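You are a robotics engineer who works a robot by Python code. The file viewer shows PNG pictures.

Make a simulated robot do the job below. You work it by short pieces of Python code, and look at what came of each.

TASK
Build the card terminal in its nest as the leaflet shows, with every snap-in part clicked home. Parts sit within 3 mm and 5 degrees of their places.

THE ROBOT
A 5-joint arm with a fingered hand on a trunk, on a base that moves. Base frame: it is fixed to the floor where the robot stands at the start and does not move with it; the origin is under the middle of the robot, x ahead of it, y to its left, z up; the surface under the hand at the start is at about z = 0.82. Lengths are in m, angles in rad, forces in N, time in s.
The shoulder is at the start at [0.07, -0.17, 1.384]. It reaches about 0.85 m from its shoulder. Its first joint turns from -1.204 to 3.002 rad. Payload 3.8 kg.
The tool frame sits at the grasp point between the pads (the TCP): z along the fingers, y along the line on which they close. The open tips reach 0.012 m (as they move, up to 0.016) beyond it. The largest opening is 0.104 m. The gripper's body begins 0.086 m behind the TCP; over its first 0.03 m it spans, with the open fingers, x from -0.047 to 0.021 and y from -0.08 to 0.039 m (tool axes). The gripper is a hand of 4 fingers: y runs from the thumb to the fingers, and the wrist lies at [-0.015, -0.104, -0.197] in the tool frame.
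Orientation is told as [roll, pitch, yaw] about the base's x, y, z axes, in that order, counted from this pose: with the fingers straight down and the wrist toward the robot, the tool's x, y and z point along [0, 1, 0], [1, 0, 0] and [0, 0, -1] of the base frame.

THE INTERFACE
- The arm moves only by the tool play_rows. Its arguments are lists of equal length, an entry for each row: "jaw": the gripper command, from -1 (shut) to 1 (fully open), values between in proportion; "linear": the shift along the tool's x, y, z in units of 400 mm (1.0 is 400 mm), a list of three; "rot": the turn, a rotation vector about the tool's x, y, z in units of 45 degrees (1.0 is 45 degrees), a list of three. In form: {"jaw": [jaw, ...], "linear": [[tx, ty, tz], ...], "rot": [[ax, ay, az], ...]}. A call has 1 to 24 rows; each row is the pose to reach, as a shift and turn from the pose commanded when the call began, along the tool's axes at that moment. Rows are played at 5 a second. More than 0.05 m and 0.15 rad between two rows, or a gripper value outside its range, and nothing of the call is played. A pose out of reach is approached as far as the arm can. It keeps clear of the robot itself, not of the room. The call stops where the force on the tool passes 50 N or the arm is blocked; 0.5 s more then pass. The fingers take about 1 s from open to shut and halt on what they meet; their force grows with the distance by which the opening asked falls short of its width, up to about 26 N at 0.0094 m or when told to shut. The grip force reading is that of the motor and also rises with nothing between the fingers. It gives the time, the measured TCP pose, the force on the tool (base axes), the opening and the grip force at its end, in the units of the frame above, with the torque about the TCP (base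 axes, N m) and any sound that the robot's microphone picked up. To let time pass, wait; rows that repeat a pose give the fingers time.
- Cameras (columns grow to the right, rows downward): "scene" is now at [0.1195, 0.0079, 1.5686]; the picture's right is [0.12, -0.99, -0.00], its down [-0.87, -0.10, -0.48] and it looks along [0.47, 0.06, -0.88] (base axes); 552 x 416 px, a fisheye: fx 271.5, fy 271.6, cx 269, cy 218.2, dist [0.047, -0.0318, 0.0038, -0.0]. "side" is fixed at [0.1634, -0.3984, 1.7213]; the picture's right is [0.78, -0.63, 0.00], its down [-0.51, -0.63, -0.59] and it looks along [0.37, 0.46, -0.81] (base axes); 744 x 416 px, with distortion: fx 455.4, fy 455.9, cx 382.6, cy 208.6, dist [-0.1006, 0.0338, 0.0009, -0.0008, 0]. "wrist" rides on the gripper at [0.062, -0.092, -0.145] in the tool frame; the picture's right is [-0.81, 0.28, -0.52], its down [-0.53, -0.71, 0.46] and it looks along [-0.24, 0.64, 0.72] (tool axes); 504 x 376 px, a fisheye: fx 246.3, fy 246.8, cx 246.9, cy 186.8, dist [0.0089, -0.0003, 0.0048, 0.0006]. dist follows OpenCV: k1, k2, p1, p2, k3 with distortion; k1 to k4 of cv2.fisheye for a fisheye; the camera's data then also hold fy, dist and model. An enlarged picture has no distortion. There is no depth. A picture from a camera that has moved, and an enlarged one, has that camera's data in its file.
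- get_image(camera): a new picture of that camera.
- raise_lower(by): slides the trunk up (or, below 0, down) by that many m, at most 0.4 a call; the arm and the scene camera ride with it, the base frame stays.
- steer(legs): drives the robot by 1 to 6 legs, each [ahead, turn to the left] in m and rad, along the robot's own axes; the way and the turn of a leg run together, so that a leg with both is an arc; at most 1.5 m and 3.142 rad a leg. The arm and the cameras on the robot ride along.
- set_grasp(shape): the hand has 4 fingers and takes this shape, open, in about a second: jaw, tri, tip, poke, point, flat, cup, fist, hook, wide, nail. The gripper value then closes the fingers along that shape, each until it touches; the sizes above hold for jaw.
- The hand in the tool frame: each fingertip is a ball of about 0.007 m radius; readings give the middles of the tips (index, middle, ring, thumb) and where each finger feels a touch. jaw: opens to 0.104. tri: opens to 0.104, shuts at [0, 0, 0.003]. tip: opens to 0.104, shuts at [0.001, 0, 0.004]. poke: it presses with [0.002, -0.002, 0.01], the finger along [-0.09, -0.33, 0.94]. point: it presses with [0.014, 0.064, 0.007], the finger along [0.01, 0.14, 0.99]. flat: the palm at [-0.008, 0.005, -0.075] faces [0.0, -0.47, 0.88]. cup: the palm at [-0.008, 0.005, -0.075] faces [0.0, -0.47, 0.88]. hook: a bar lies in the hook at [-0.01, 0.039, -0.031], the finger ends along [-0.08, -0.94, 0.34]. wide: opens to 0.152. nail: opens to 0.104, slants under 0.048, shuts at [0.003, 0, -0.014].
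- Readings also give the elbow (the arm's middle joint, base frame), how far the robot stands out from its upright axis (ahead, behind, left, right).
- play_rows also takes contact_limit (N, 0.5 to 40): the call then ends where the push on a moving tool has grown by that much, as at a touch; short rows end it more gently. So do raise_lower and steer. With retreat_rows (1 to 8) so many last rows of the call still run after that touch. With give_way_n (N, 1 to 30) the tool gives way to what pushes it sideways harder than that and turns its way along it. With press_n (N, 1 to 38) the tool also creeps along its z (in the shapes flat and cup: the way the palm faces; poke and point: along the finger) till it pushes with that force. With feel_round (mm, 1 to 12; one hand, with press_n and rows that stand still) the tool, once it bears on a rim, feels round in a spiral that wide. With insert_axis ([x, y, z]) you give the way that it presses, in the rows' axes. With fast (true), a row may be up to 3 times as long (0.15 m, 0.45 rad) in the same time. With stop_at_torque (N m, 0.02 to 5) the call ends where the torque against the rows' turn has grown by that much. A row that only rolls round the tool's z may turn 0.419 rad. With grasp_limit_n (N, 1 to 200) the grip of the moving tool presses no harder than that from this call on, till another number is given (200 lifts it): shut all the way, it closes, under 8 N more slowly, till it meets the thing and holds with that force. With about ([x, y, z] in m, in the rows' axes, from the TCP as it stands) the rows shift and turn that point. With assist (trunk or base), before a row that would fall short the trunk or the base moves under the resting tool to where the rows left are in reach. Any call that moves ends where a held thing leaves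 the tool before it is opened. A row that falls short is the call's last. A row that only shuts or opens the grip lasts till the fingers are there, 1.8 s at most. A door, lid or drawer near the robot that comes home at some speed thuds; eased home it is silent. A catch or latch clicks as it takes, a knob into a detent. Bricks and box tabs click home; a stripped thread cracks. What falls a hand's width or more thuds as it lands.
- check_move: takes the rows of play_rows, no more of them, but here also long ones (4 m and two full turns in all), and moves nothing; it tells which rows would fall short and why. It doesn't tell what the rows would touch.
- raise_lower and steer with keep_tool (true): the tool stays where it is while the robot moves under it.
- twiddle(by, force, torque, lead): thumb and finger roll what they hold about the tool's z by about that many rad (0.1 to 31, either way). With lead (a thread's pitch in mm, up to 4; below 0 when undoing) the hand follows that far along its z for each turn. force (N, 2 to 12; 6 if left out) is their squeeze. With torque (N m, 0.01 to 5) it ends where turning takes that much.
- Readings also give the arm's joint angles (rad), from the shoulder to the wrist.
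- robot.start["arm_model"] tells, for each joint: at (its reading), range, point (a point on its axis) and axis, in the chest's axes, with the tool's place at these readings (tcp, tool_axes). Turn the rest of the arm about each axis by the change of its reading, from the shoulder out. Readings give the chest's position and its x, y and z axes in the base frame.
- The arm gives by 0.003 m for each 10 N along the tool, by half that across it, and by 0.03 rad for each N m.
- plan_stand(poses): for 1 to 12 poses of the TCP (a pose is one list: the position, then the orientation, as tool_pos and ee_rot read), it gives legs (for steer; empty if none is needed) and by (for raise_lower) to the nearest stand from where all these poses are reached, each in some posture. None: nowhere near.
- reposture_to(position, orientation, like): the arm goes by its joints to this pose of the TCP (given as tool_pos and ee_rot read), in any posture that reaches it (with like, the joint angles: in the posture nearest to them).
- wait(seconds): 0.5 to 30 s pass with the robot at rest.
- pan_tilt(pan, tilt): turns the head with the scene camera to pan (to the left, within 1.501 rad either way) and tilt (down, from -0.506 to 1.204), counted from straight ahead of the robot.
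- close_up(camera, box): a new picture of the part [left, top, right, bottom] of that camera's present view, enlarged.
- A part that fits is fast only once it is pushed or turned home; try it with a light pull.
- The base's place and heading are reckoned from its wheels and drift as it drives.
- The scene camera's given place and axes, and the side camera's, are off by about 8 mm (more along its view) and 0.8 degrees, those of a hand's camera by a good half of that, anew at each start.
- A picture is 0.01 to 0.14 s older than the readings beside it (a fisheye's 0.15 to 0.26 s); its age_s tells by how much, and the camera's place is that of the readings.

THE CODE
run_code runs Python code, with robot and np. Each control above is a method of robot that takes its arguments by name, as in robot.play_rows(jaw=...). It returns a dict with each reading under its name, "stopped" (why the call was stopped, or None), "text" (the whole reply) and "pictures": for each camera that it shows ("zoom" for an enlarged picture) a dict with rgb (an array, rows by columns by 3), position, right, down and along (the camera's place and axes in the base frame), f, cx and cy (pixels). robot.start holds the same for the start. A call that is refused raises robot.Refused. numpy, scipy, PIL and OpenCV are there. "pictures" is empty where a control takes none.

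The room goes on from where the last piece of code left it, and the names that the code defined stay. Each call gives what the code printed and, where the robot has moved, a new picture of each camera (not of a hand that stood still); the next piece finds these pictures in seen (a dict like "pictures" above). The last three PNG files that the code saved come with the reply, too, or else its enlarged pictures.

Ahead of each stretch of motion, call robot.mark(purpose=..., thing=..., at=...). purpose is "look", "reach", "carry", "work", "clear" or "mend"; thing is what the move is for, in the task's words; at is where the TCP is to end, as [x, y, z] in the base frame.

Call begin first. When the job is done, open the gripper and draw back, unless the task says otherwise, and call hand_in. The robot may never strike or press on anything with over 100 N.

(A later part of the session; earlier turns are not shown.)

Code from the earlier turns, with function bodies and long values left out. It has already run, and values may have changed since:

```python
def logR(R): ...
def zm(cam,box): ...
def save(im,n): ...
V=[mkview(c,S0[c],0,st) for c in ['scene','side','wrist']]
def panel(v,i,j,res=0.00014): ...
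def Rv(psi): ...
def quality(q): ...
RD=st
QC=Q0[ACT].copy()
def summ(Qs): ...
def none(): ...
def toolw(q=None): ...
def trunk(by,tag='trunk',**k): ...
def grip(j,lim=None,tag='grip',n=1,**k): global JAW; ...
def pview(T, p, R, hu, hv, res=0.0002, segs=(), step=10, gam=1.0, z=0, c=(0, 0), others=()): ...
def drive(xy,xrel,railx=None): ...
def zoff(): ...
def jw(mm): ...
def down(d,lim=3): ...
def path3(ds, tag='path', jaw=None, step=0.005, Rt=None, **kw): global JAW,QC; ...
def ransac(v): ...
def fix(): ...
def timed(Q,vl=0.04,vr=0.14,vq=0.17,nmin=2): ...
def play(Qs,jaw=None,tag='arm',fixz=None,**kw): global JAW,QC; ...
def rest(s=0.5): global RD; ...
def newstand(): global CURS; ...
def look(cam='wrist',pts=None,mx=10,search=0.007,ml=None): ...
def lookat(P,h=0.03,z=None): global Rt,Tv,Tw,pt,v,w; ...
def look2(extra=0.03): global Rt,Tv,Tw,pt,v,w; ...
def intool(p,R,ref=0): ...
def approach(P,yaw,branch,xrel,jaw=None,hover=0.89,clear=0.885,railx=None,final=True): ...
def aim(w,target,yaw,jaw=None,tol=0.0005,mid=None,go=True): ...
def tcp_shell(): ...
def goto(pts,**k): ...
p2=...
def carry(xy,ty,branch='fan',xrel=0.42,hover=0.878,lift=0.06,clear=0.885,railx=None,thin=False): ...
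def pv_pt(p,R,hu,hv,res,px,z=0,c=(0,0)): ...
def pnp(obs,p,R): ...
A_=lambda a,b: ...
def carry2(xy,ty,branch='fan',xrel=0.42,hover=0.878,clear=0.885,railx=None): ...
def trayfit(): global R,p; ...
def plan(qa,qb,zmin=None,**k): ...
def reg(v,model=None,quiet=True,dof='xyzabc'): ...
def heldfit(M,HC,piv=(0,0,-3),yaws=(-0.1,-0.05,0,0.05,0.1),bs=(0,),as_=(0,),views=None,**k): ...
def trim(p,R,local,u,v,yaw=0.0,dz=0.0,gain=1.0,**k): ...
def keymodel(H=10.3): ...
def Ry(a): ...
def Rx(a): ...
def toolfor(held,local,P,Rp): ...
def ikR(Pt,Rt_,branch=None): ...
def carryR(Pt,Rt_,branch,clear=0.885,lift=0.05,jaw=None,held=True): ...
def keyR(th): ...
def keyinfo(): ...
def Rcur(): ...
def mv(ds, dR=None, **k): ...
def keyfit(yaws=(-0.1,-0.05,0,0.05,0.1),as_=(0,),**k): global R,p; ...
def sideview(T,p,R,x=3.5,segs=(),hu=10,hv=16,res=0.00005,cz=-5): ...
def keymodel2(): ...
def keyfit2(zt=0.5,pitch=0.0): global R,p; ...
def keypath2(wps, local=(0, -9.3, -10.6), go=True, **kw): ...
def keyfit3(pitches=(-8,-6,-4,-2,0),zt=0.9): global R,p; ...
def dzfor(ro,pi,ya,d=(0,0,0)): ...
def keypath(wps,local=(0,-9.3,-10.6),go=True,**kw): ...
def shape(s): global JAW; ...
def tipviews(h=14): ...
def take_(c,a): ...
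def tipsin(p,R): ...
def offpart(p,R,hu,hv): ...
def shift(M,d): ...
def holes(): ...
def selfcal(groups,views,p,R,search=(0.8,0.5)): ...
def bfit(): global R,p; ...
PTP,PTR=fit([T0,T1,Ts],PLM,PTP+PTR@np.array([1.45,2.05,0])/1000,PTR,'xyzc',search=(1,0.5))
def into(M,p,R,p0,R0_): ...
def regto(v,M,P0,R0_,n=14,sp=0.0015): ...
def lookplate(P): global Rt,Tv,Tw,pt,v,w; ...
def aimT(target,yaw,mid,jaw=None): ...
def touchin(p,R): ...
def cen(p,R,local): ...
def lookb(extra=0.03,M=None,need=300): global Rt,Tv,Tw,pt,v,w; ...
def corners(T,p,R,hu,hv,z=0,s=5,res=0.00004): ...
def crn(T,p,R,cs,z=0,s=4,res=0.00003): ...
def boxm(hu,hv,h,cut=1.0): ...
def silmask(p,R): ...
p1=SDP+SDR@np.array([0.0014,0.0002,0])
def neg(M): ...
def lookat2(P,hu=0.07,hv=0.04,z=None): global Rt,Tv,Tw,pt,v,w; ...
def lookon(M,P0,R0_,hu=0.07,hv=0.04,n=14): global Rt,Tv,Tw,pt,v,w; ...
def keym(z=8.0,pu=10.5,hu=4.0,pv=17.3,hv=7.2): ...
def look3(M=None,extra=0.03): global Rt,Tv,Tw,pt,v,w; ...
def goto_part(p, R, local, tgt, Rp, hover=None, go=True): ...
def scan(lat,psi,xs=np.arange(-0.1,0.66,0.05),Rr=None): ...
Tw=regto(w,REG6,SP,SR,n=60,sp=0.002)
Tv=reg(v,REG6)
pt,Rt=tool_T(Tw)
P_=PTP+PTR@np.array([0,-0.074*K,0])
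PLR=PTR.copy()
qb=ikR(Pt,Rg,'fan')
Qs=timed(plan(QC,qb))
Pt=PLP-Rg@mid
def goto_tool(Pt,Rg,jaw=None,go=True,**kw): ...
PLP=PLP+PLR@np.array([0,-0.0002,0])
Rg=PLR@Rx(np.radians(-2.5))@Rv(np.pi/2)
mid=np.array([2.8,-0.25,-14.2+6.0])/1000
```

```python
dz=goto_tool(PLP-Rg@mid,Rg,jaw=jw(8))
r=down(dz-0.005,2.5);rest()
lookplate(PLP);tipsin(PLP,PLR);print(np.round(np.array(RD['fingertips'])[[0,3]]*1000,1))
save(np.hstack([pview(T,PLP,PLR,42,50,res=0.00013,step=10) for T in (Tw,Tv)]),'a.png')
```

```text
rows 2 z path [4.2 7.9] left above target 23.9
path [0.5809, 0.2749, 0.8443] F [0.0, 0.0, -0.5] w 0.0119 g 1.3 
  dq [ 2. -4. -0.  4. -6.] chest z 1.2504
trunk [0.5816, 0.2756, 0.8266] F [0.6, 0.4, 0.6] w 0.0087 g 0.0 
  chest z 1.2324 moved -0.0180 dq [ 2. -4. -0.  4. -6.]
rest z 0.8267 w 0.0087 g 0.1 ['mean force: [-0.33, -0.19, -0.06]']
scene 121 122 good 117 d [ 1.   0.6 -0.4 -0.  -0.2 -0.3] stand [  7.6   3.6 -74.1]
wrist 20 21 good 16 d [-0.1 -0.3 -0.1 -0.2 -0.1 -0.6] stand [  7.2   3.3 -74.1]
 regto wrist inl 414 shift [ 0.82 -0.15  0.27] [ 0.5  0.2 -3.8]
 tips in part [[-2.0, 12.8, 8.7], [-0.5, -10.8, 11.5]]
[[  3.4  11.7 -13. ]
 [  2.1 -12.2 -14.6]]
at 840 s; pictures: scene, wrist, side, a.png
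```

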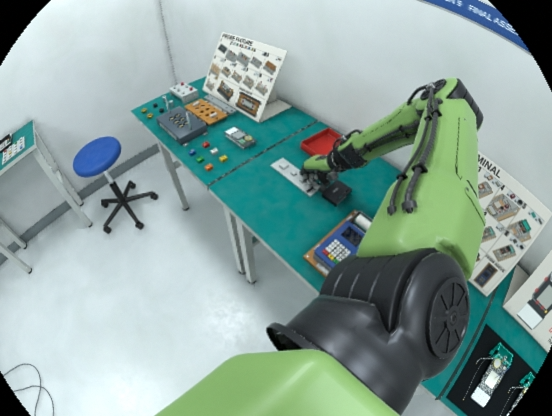

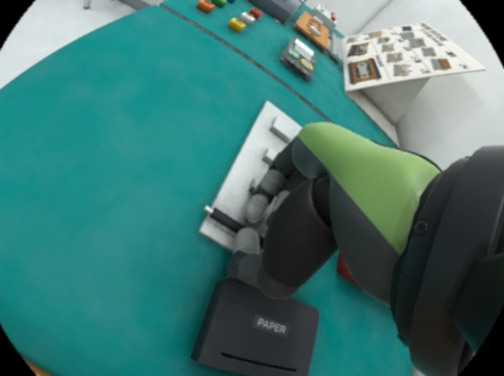

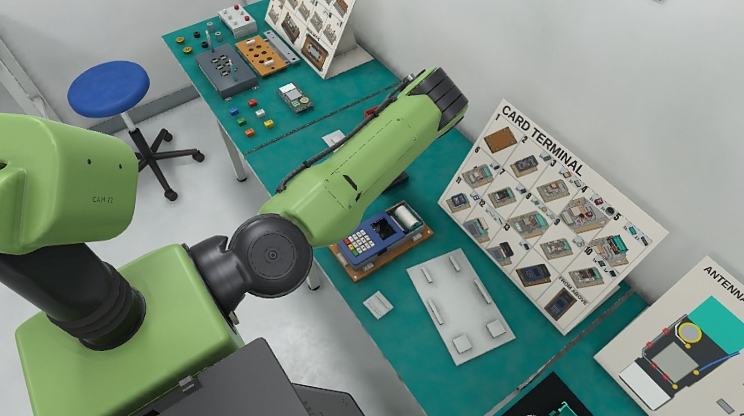

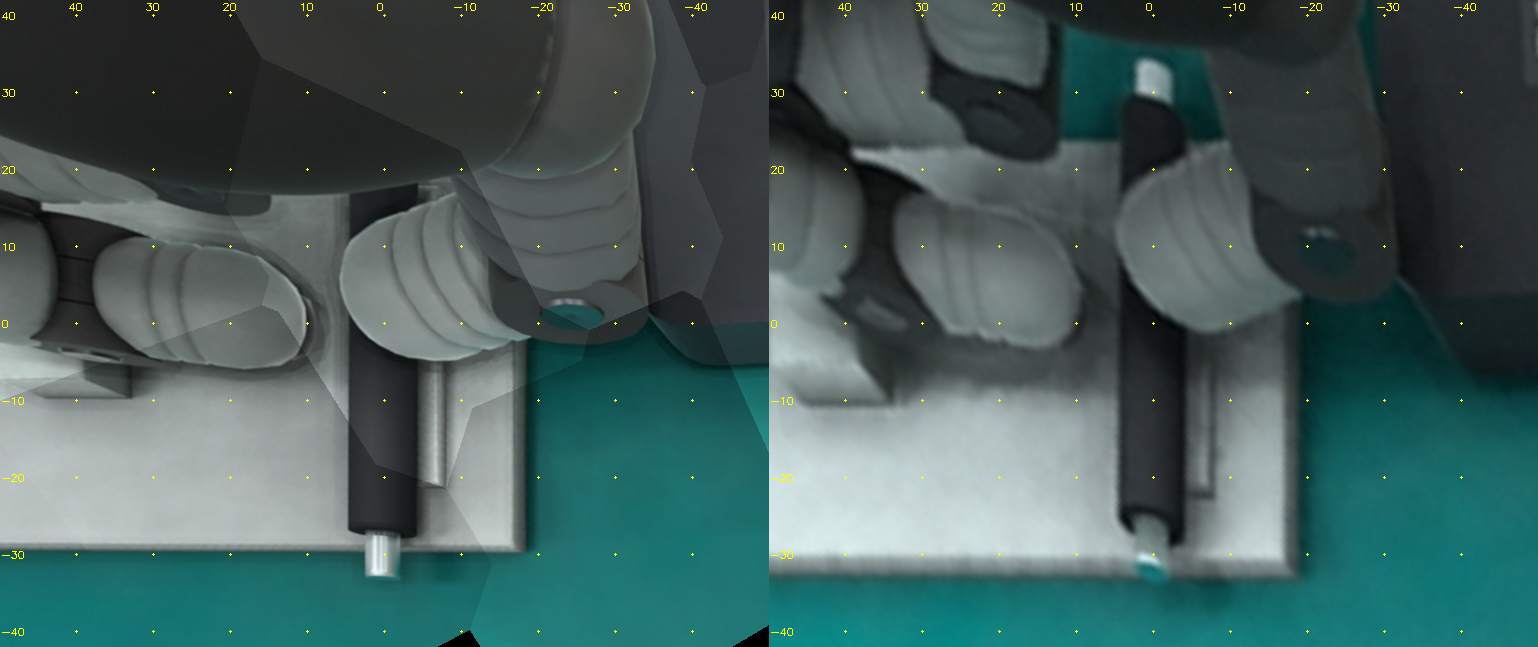

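```python
import inspect
print(PLP,PLR)
print({k:RD[k] for k in RD if k not in ('pictures','text')})
print(tipsin(PLP,PLR))
none()
```

```text
[0.605  0.2337 0.8303] [[ 0.9972  0.0753  0.    ]
 [-0.0753  0.9972  0.    ]
 [ 0.      0.      1.    ]]
{'stopped': None, 'time': 839.7, 'tool_pos': [0.5815, 0.2756, 0.8267], 'ee_rot': [0.003, 0.047, 1.577], 'ft_force': [0.9, -0.4, 0.3], 'mean force': [-0.33, -0.19, -0.06], 'moment': [0.0, -0.01, 0.0], 'gripper_width': 0.0087, 'grip_force': 0.1, 'shape': 'nail', 'fingertips': [[0.0034, 0.0117, -0.013], [-0.009, -0.0036, -0.0466], [-0.0244, -0.0075, -0.0545], [0.0021, -0.0122, -0.0146]], 'joint angles': [-0.976, 1.808, 0.0, 1.499, 0.0, 0.065, 1.827], 'elbow': [0.5531, 0.0133, 1.2521], 'trunk travel left (down, up)': [-0.686, 0.254], 'robot x, y, heading': [0.055, -0.1509, 1.591], 'stands out': [0.472, 0.272, 0.309, 0.594], 'chest position': [0.0552, -0.152, 1.2324], 'chest axes': [[-0.0242, 0.9997, 0.0], [-0.9997, -0.0242, 0.0003], [0.0003, 0.0, 1.0]], 'head pan, tilt': [-0.75, 0.951]}
 tips in part [[-2.0, 12.8, 8.7], [-0.5, -10.8, 11.5]]
None
at 840 s; pictures: none, as the robot has not moved
```

```python
from PIL import Image
a=robot.get_image(camera='wrist')['pictures']['wrist']['rgb']; b=robot.get_image(camera='scene')['pictures']['scene']['rgb']; c=robot.get_image(camera='side')['pictures']['side']['rgb']
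H=416
def padh(x): 
    return np.pad(x,((0,H-x.shape[0]),(0,0),(0,0)))
save(np.hstack([padh(a),padh(b),padh(c)]),'all')
p1=panel(V[0],2,1); p2=panel(V[0],2,2); p3=panel(V[0],2,3)
print(type(p1), getattr(p1,'shape',None))
try:
    save(np.hstack([np.array(p1),np.array(p2),np.array(p3)]),'pan')
except Exception as e: print(e)
```

```text
Traceback (most recent call last):
  File "code307", line 6, in <module>
    save(np.hstack([padh(a),padh(b),padh(c)]),'all')
    ~~~~^^^^^^^^^^^^^^^^^^^^^^^^^^^^^^^^^^^^^^^^^^^^
  File "code10", line 62, in save
    def save(im,n): Image.fromarray(im).save(n)
                    ~~~~~~~~~~~~~~~~~~~~~~~~^^^
ValueError: unknown file extension:
at 840 s; pictures: none, as the robot has not moved
```

```python
save(np.hstack([padh(a),padh(b),padh(c)]),'all.png')
p1=panel(V[0],2,1); p2=panel(V[0],2,2); p3=panel(V[0],2,3)
print(type(p1), getattr(p1,'shape',None))
save(np.hstack([np.array(p1),np.array(p2),np.array(p3)]),'pan.png')
```

```text
<class 'numpy.ndarray'> (643, 601, 3)
at 840 s; pictures: all.png, pan.png
```

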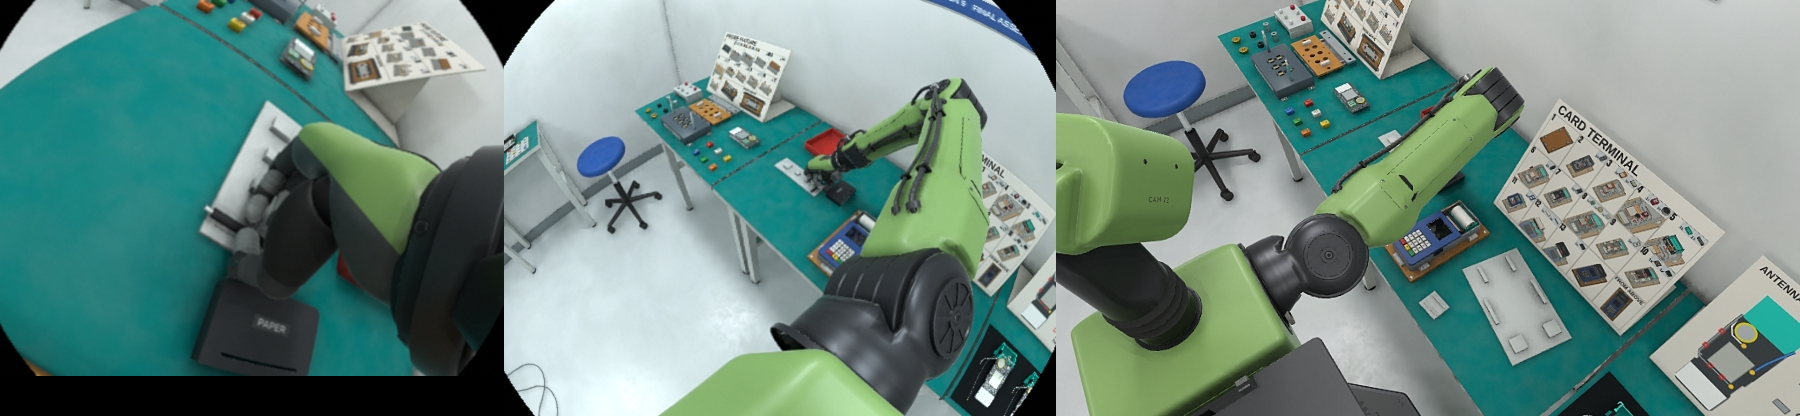

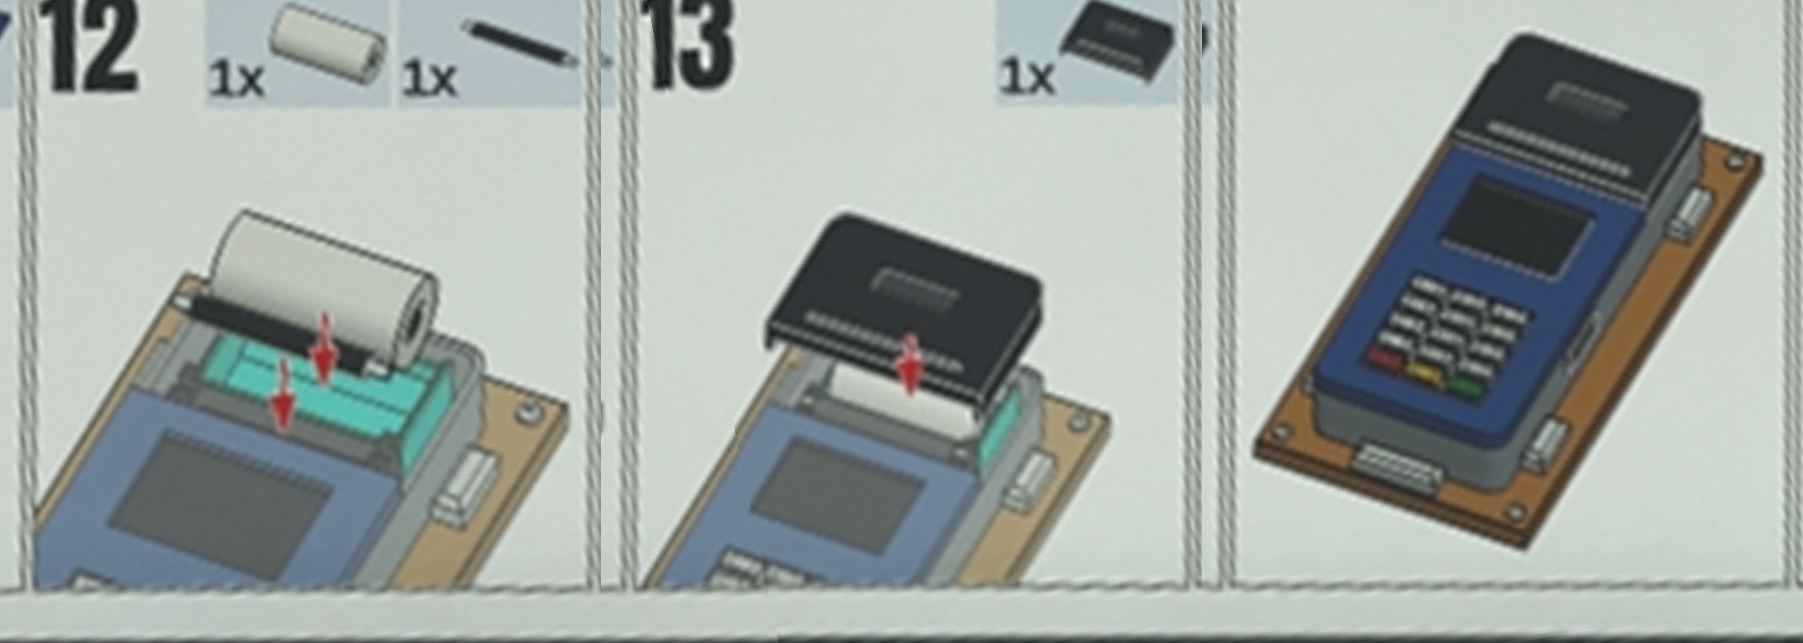

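```python
d=PLR@np.array([1.2,-0.8,-4.0])*1e-3
robot.mark(purpose='reach',thing='platen roller',at=list(np.array(RD['tool_pos'])+d))
path3([d],Rt=Rcur(),contact_limit=3)
rest(0.5)
print(RD['tool_pos'],RD['ee_rot'],RD.get('touch'),RD.get('mean force'))
lookplate(PLP)
tipsin(PLP,PLR)
none()
```

```text
tilt max 4.3 1 rows
path [0.5817, 0.2745, 0.8229] F [0.4, 0.5, 1.0] w 0.0087 g 0.1 | touch: [-, -, -, [-0.0004, -0.0352, -0.0125]]
  dq [ 4. -5.  3.  2. -6.] chest z 1.2325
rest z 0.8228 w 0.0087 g 0.1 ['mean force: [0.05, 0.98, 1.56]', 'touch: [-, -, -, [-0.0016, -0.0346, -0.0132]]']
[0.5816, 0.2744, 0.8228] [-0.019, 0.07, 1.56] [None, None, None, [-0.0016, -0.0346, -0.0132]] [0.05, 0.98, 1.56]
scene 126 122 good 118 d [ 1.2  1.  -0.7 -0.   0.   0. ] stand [  7.6   3.8 -74.2]
wrist 17 22 good 10 d [-0.1  0.1  0.6  0.2 -0.2 -2. ] stand [  7.1   3.  -75.6]
 regto wrist inl 326 shift [ 0.36 -0.69  0.11] [ 0.3  0.  -5.9]
 tips in part [[-1.6, 11.2, 5.1], [-0.5, -12.3, 8.3]]
at 841 s; pictures: scene, wrist, side
```

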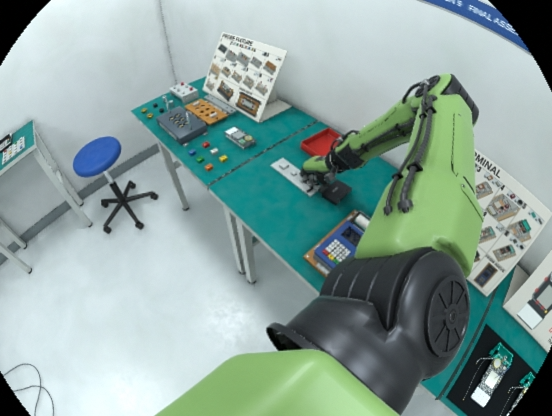

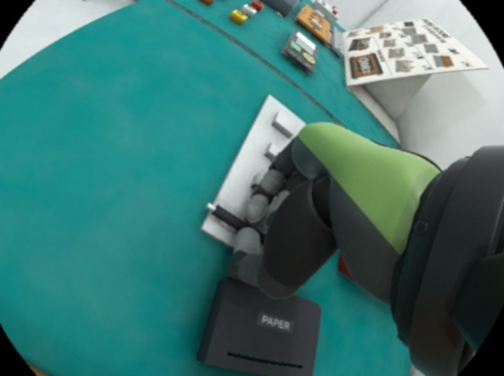

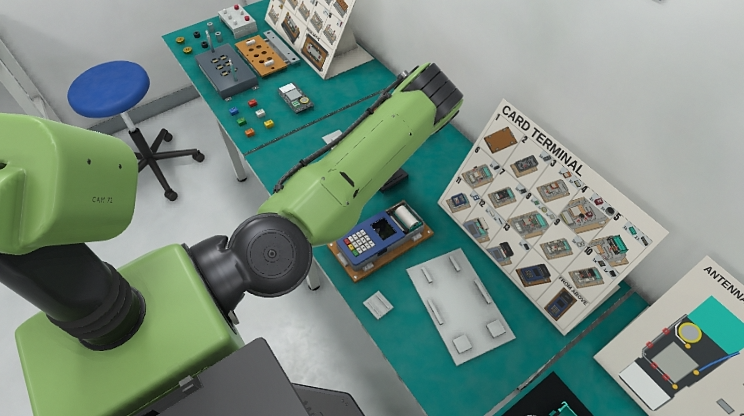

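```python
grip(-1,6)
rest(0.5)
print(RD['tool_pos'],RD['ee_rot'],RD.get('touch'),RD.get('mean force'),RD['fingertips'])
lookplate(PLP)
tipsin(PLP,PLR); touchin(PLP,PLR)
z=zm('wrist',[180,160,320,300])
```

```text
grip [0.5816, 0.2742, 0.8226] F [1.2, -0.8, 0.3] w 0.0031 g 5.8 | mean force: [-0.04, 0.37, 0.68] | touch: [[0.0004, 0.0028, -0.0079], -, -, [-0.0011, -0.0048, -0.0077]]
  tips [[4.4, 7.7, -12.0], [-9.7, -3.8, -52.3], [-24.6, -7.4, -59.4], [2.9, -10.7, -14.9]]
rest z 0.8226 w 0.0029 g 5.9 ['mean force: [-0.1, 0.51, 0.61]', 'touch: [[0.0001, 0.0024, -0.0081], -, -, [-0.001, -0.0048, -0.0077]]']
[0.5816, 0.2742, 0.8226] [-0.02, 0.068, 1.562] [[0.0001, 0.0024, -0.0081], None, None, [-0.001, -0.0048, -0.0077]] [-0.1, 0.51, 0.61] [[0.0044, 0.0077, -0.012], [-0.0085, -0.0043, -0.0555], [-0.025, -0.0066, -0.0639], [0.0029, -0.0107, -0.0149]]
scene 125 122 good 116 d [ 1.   0.1 -0.1  0.  -0.2 -0.3] stand [  8.1   2.8 -73.6]
wrist 7 15 good 10 d [ 0.9  0.7  0.5  0.2 -0.1 -1.4] stand [  7.8   2.2 -74.5]
 regto wrist inl 305 shift [ 0.69 -0.37 -0.31] [ 0.1 -0.  -5.1]
 tips in part [[-2.5, 6.9, 4.2], [-1.2, -11.1, 8.3]]
 touches in part [[1.8, 1.4, 0.8], None, None, [2.9, -5.8, 0.9]]
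at 843 s; pictures: scene, wrist, side, 5591_zoom.png, 5592_zoom.png, 5593_zoom.png
```

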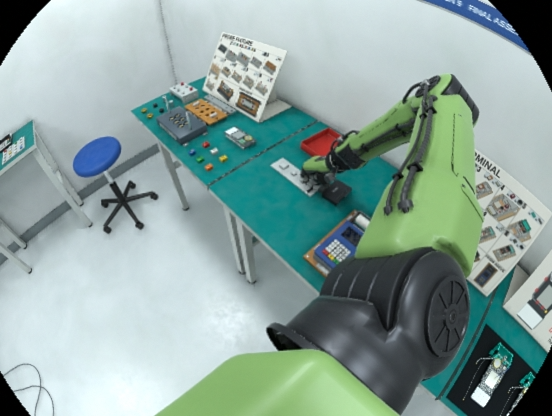

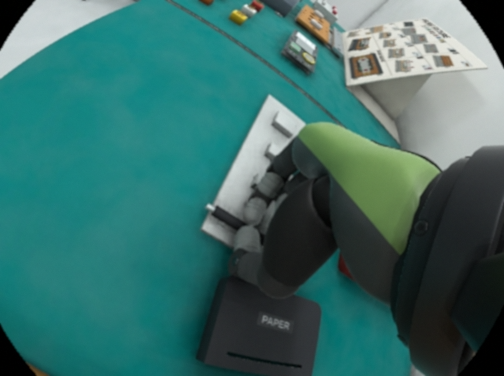

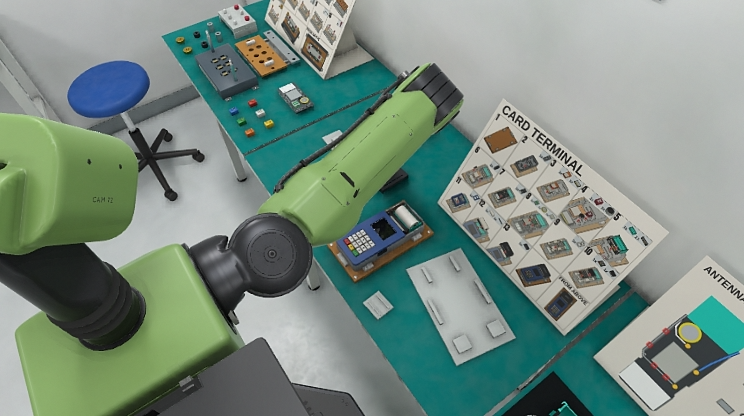

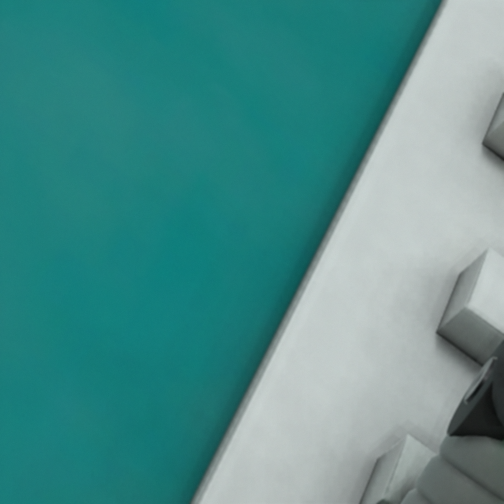

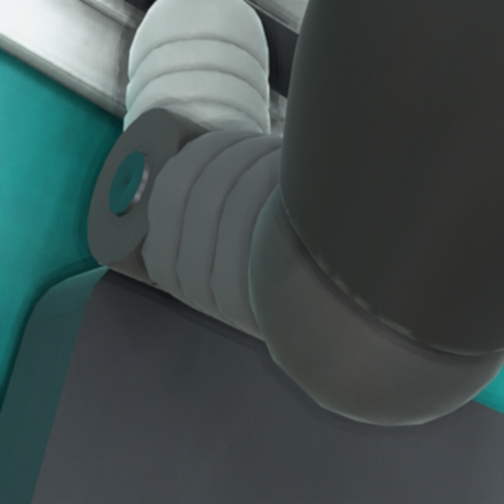

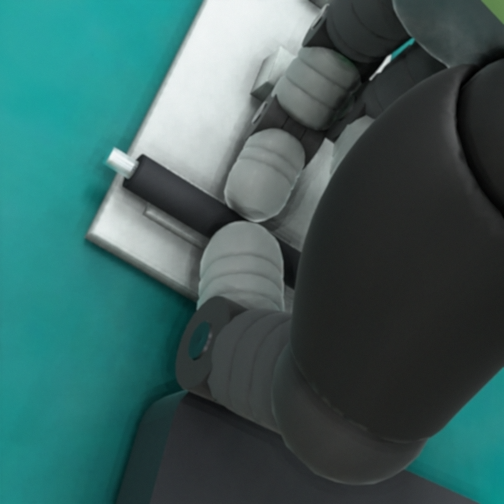

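```python
p0=np.array(RD['tool_pos'])
robot.mark(purpose='carry',thing='platen roller',at=[p0[0],p0[1],p0[2]+0.02])
trunk(0.02)
rest(0.5)
print(RD['tool_pos'],RD['ee_rot'],RD.get('touch'),RD.get('mean force'),RD['fingertips'])
z=zm('wrist',[180,160,320,300])
z=zm('scene',[280,150,360,220])
```

```text
trunk [0.5816, 0.2747, 0.84] F [-0.5, 0.6, 0.1] w 0.0029 g 6.2 | touch: [[0.0003, 0.0033, -0.0078], -, -, [-0.0015, -0.0049, -0.008]]
  chest z 1.2533 moved 0.0209 dq [ 4. -5.  3.  2. -8.]
rest z 0.841 w 0.0029 g 5.2 ['mean force: [0.18, 0.17, -0.04]', 'touch: [[0.0, 0.0029, -0.0077], -, -, [-0.0013, -0.0055, -0.0079]]']
[0.5822, 0.2736, 0.841] [-0.02, 0.068, 1.561] [[0.0, 0.0029, -0.0077], None, None, [-0.0013, -0.0055, -0.0079]] [0.18, 0.17, -0.04] [[0.0044, 0.0077, -0.012], [-0.0091, -0.0036, -0.0577], [-0.0247, -0.0042, -0.0652], [0.0029, -0.0107, -0.0149]]
at 844 s; pictures: scene, wrist, side, 5597_zoom.png, 5598_zoom.png
```

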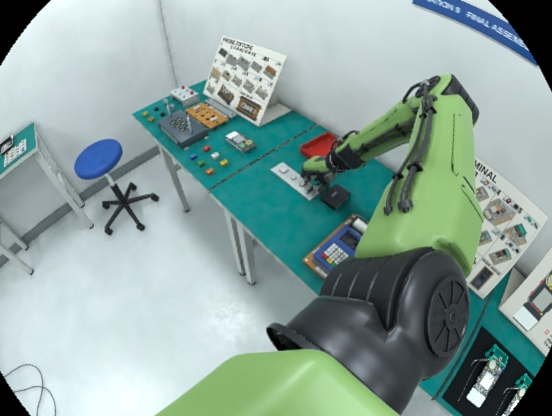

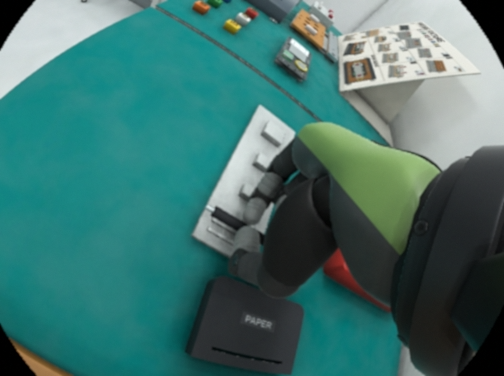

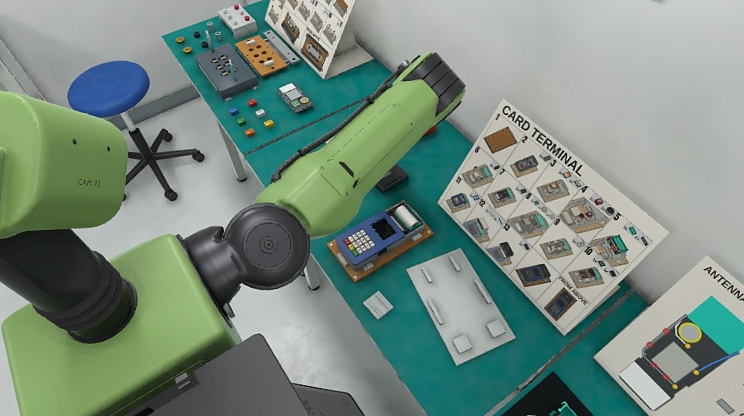

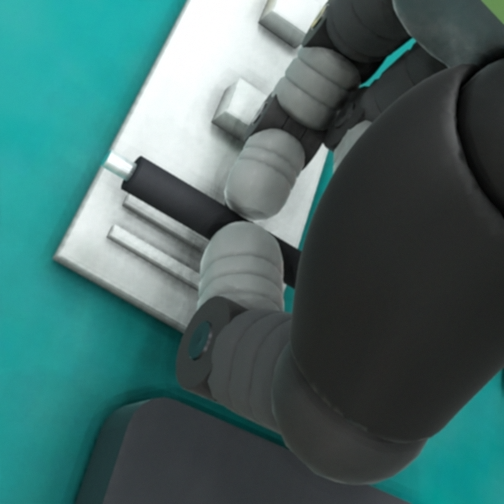

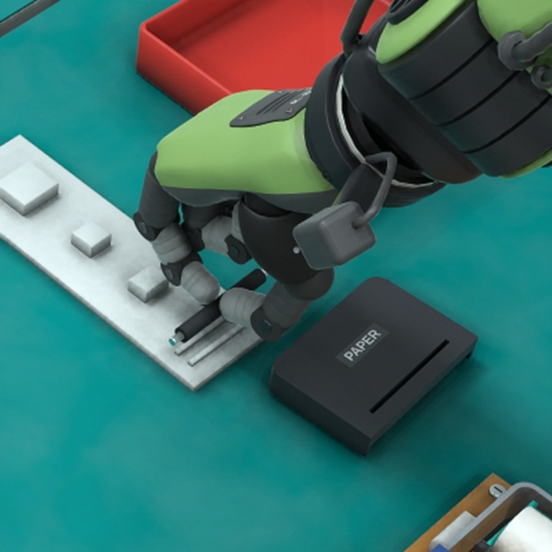

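```python
import types
fs=[(k,str(inspect.signature(f))) for k,f in list(globals().items()) if isinstance(f,types.FunctionType) and f.__module__ in (None,'__main__') or (isinstance(f,types.FunctionType) and f.__code__.co_filename.startswith('code'))]
print(len(fs))
for k,s in fs: print(k,s[:110],globals()[k].__code__.co_filename,end=' | ')
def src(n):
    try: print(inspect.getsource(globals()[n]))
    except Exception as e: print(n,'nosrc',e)
print()
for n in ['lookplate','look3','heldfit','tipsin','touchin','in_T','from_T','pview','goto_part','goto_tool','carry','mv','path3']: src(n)
none()
```

```text
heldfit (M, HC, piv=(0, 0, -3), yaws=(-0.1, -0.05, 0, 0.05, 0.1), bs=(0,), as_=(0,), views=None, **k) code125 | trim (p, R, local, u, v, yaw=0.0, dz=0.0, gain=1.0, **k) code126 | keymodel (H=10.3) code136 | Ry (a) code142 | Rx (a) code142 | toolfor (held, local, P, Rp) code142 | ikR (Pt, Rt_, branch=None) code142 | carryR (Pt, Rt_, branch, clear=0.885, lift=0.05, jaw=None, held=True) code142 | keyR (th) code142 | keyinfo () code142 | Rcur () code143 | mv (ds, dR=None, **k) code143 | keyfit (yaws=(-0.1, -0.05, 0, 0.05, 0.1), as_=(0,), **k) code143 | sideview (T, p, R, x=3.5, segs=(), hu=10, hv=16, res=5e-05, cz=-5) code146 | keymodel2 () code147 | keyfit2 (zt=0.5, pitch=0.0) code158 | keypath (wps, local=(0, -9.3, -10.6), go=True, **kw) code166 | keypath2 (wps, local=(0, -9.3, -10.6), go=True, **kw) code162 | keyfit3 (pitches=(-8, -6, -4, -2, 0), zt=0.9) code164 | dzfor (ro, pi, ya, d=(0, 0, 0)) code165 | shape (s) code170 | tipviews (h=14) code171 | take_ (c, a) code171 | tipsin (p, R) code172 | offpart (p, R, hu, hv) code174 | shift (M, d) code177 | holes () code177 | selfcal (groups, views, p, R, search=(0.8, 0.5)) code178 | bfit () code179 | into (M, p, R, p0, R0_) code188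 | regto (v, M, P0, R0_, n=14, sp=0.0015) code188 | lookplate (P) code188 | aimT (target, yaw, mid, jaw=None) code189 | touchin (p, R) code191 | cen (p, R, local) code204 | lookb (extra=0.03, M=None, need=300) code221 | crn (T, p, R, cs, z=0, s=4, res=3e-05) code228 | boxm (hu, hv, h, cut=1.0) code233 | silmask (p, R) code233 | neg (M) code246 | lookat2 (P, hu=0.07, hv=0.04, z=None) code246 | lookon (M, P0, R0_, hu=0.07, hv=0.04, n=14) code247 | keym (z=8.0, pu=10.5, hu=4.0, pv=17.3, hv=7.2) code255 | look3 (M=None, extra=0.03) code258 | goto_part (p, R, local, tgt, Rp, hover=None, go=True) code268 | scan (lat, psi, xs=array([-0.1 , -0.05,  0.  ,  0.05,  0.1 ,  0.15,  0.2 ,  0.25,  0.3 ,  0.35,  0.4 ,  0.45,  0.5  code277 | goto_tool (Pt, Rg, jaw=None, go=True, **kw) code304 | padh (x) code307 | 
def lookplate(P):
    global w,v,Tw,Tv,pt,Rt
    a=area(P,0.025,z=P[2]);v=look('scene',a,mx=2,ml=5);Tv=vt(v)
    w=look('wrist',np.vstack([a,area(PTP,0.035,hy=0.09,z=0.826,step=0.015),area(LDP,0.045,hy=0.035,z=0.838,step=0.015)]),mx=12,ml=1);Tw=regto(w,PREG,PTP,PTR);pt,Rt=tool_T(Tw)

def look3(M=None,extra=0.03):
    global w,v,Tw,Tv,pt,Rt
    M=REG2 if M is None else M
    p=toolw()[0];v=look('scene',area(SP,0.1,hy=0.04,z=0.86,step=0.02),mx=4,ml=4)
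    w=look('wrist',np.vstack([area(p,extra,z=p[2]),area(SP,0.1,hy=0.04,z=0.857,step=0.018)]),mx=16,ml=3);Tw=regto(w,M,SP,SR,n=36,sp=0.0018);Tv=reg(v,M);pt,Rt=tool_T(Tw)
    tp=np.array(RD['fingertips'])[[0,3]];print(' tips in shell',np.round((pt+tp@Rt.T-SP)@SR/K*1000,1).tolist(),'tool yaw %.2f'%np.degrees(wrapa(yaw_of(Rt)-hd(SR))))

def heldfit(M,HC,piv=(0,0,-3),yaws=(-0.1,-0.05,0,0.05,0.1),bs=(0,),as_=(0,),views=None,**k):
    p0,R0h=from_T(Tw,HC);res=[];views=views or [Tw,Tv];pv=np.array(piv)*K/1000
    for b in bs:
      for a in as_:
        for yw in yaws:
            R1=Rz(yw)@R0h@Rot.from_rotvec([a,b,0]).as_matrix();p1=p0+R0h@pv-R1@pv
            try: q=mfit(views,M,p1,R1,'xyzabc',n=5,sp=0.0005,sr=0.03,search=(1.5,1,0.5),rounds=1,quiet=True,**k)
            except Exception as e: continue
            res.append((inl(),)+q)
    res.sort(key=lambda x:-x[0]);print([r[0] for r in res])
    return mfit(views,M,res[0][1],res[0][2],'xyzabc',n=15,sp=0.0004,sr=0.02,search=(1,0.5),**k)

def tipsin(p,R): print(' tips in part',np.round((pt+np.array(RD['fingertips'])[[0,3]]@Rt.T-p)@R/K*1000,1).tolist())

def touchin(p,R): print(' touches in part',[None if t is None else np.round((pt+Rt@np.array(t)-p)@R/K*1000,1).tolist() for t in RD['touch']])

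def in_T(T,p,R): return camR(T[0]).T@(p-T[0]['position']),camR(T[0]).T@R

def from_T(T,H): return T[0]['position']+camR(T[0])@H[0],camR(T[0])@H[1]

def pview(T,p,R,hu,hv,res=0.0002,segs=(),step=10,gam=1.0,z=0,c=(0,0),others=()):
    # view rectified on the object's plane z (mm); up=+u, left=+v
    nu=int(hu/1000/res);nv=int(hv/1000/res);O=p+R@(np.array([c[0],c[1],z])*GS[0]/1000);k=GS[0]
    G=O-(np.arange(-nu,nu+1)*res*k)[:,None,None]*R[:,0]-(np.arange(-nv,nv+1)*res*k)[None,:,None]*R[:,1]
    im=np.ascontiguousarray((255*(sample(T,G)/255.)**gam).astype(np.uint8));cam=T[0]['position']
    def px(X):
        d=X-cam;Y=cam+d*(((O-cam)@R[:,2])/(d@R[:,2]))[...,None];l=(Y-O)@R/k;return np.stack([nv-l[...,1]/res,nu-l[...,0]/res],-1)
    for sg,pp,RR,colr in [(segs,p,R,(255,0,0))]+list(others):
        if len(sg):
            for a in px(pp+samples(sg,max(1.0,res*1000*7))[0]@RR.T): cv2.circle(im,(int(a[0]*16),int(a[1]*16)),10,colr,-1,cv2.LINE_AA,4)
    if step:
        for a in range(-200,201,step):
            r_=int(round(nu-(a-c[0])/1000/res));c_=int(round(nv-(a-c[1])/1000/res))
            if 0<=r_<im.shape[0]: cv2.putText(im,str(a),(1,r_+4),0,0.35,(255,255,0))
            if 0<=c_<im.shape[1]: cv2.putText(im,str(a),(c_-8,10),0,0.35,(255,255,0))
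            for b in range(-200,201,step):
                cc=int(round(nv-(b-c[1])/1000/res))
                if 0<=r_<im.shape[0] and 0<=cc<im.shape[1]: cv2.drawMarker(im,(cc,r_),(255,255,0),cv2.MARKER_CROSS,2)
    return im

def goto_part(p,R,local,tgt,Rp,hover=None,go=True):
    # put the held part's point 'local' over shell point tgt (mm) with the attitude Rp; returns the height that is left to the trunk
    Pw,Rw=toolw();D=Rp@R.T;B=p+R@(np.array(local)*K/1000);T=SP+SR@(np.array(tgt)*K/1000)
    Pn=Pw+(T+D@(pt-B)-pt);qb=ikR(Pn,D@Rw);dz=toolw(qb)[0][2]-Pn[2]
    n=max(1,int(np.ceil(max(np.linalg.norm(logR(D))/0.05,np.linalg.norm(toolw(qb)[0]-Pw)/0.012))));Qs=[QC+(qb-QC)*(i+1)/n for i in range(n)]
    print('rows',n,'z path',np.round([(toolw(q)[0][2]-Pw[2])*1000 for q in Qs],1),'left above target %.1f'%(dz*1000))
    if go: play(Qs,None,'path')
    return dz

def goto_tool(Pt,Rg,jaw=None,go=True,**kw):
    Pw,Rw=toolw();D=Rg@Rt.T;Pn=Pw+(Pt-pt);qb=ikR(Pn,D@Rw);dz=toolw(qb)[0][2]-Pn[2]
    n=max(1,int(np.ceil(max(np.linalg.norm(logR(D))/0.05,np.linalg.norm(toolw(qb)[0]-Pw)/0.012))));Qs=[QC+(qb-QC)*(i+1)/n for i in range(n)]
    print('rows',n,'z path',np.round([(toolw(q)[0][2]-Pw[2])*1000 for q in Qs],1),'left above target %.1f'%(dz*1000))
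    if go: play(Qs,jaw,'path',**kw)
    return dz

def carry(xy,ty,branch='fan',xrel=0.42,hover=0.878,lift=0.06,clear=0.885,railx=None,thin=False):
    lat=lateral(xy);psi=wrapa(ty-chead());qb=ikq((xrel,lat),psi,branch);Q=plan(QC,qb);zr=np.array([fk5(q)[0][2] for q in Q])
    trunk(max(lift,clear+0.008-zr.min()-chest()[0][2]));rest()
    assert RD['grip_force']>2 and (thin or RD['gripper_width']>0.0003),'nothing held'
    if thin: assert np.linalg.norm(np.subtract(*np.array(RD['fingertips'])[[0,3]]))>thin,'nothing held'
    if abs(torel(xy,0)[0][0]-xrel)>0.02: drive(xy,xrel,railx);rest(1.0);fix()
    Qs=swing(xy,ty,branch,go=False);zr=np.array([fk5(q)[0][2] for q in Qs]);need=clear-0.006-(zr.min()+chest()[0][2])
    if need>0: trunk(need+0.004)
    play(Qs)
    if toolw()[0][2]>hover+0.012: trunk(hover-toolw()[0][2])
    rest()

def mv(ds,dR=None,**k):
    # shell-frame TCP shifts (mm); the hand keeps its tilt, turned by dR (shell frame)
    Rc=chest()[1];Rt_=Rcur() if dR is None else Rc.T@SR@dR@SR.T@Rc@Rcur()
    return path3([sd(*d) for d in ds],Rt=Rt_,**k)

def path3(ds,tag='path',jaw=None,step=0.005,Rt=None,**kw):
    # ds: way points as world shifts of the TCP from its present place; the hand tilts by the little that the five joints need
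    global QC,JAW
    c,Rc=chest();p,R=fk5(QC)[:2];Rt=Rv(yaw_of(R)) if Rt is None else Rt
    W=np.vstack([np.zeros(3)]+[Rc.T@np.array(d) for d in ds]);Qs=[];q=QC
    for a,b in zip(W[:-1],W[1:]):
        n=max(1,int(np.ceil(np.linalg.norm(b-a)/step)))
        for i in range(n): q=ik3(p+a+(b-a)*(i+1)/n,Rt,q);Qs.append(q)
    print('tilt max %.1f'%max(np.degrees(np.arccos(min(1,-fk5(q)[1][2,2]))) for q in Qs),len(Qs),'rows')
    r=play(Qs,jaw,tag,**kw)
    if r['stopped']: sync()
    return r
at 844 s; pictures: none, as the robot has not moved
```

```python
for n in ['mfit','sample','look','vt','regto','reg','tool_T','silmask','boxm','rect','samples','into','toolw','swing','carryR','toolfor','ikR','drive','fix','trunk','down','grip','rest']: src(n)
none()
```

```text
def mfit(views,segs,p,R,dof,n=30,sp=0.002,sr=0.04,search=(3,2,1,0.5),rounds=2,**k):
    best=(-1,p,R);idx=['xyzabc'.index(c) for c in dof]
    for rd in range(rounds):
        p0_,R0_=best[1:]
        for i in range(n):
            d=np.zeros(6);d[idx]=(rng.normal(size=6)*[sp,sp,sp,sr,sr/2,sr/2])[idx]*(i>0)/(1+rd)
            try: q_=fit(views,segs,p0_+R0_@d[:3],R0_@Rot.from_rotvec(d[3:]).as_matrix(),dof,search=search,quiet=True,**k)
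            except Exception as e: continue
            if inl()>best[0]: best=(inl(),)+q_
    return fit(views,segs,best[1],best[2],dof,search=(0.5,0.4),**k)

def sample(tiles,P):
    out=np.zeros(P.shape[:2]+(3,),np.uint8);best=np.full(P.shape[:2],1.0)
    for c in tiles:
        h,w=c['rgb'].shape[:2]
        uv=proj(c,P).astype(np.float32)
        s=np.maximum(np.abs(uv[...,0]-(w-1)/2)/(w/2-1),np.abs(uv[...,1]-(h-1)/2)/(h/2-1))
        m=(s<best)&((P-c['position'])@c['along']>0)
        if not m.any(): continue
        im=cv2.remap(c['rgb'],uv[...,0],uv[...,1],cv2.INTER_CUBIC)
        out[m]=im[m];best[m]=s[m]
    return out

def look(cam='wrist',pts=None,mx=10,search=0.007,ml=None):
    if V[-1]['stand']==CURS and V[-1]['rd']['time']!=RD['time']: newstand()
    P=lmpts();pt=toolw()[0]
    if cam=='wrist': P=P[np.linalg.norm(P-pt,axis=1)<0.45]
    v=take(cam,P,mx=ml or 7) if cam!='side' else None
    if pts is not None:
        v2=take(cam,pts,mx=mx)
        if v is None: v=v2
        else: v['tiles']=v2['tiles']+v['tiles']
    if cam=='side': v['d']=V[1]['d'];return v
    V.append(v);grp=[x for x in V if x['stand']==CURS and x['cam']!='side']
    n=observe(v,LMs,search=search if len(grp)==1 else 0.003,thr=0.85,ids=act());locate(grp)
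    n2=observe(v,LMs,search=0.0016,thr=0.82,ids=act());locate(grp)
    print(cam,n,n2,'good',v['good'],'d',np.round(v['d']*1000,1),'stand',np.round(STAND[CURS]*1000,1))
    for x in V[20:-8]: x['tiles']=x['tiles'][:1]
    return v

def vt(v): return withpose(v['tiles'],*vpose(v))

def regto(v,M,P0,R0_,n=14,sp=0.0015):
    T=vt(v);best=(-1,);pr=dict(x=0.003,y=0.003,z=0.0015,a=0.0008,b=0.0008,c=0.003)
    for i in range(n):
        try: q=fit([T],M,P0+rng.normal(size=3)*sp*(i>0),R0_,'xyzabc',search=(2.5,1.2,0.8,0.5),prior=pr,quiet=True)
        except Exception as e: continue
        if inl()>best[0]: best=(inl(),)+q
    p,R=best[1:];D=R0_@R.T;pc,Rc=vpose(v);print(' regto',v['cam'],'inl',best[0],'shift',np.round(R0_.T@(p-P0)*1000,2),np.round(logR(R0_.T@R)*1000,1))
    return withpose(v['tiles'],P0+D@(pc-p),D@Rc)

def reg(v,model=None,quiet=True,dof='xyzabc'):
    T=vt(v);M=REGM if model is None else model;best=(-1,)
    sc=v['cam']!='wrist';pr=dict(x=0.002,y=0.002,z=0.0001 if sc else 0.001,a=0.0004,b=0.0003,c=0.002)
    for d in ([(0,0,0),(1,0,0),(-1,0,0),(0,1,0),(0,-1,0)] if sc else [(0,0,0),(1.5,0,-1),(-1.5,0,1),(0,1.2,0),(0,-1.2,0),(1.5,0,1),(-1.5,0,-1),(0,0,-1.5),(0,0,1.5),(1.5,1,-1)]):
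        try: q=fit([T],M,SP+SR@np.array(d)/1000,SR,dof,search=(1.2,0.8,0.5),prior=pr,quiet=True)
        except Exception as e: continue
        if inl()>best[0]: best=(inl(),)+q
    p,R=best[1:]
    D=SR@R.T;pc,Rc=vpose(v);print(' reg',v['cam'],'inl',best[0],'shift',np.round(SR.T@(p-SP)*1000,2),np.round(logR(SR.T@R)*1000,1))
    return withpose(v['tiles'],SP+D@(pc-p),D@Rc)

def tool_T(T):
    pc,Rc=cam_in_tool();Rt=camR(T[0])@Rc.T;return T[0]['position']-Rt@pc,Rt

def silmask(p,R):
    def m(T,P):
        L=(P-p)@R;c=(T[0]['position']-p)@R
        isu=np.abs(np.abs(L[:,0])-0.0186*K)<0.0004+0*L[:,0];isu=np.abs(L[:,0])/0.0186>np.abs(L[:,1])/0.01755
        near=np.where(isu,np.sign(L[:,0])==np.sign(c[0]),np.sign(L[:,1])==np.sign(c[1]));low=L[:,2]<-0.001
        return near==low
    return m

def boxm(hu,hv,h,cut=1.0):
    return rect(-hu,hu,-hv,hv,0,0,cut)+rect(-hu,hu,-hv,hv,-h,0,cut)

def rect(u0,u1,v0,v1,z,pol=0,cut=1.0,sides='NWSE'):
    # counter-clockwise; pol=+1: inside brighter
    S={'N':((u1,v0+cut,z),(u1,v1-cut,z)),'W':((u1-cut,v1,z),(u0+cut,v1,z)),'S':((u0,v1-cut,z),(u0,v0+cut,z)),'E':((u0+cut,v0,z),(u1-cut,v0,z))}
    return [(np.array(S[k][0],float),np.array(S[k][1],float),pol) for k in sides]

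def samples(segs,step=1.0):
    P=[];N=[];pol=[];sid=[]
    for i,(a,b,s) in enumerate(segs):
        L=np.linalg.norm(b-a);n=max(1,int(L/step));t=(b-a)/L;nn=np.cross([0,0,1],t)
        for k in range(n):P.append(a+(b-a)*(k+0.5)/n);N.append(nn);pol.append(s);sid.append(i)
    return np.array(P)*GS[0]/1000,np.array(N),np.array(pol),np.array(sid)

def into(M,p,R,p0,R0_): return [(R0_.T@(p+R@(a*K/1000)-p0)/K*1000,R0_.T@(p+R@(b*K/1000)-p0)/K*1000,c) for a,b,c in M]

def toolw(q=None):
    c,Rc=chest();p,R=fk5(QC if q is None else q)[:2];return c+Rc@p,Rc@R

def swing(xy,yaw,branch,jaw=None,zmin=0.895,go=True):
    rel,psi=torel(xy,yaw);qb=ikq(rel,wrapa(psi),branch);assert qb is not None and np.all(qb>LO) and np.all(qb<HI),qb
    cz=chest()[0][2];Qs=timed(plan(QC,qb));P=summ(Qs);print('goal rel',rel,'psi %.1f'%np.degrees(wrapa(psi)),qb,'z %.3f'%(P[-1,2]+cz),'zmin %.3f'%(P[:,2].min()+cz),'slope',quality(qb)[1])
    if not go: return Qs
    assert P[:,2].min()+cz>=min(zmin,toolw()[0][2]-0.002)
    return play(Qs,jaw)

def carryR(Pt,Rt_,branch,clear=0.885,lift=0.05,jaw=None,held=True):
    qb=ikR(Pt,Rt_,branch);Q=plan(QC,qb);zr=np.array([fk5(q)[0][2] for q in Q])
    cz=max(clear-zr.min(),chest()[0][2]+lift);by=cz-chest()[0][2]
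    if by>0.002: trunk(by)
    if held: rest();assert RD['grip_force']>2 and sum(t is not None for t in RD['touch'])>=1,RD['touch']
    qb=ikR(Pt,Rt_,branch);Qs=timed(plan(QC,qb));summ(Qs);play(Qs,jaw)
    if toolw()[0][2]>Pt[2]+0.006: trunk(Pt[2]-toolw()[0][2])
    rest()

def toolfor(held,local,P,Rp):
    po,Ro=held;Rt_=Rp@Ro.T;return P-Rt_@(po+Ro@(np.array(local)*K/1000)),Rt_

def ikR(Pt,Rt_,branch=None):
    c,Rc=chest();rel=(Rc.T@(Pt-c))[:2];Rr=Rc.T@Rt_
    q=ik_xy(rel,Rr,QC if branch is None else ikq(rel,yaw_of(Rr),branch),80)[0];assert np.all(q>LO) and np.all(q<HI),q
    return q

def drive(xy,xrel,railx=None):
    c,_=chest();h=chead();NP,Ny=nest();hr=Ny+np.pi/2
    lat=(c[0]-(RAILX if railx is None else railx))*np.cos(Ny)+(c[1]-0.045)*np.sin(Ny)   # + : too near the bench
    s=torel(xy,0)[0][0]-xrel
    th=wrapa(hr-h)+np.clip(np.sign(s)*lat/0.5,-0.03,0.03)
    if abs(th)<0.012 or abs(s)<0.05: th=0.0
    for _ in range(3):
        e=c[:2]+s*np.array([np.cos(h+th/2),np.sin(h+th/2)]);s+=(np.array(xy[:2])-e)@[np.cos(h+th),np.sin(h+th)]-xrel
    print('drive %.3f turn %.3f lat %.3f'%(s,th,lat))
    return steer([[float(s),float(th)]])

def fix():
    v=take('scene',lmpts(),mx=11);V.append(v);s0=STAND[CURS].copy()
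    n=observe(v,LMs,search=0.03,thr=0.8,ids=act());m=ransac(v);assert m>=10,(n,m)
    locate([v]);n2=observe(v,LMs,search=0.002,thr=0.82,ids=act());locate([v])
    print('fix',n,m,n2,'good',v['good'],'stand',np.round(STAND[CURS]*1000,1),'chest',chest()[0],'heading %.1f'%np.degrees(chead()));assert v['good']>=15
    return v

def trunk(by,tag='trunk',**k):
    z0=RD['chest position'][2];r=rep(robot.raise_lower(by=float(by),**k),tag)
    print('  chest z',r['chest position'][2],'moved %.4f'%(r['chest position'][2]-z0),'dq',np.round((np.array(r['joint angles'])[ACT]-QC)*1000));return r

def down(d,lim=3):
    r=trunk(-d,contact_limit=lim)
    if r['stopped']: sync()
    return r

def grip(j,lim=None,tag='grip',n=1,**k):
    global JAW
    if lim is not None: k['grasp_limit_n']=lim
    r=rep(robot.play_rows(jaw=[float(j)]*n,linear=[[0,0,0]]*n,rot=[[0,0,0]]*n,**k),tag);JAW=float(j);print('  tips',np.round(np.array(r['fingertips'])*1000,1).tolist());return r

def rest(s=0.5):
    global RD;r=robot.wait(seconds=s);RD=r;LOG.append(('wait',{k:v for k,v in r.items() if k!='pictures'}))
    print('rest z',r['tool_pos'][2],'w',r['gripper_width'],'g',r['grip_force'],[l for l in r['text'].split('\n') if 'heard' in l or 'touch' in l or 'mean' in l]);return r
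at 844 s; pictures: none, as the robot has not moved
```

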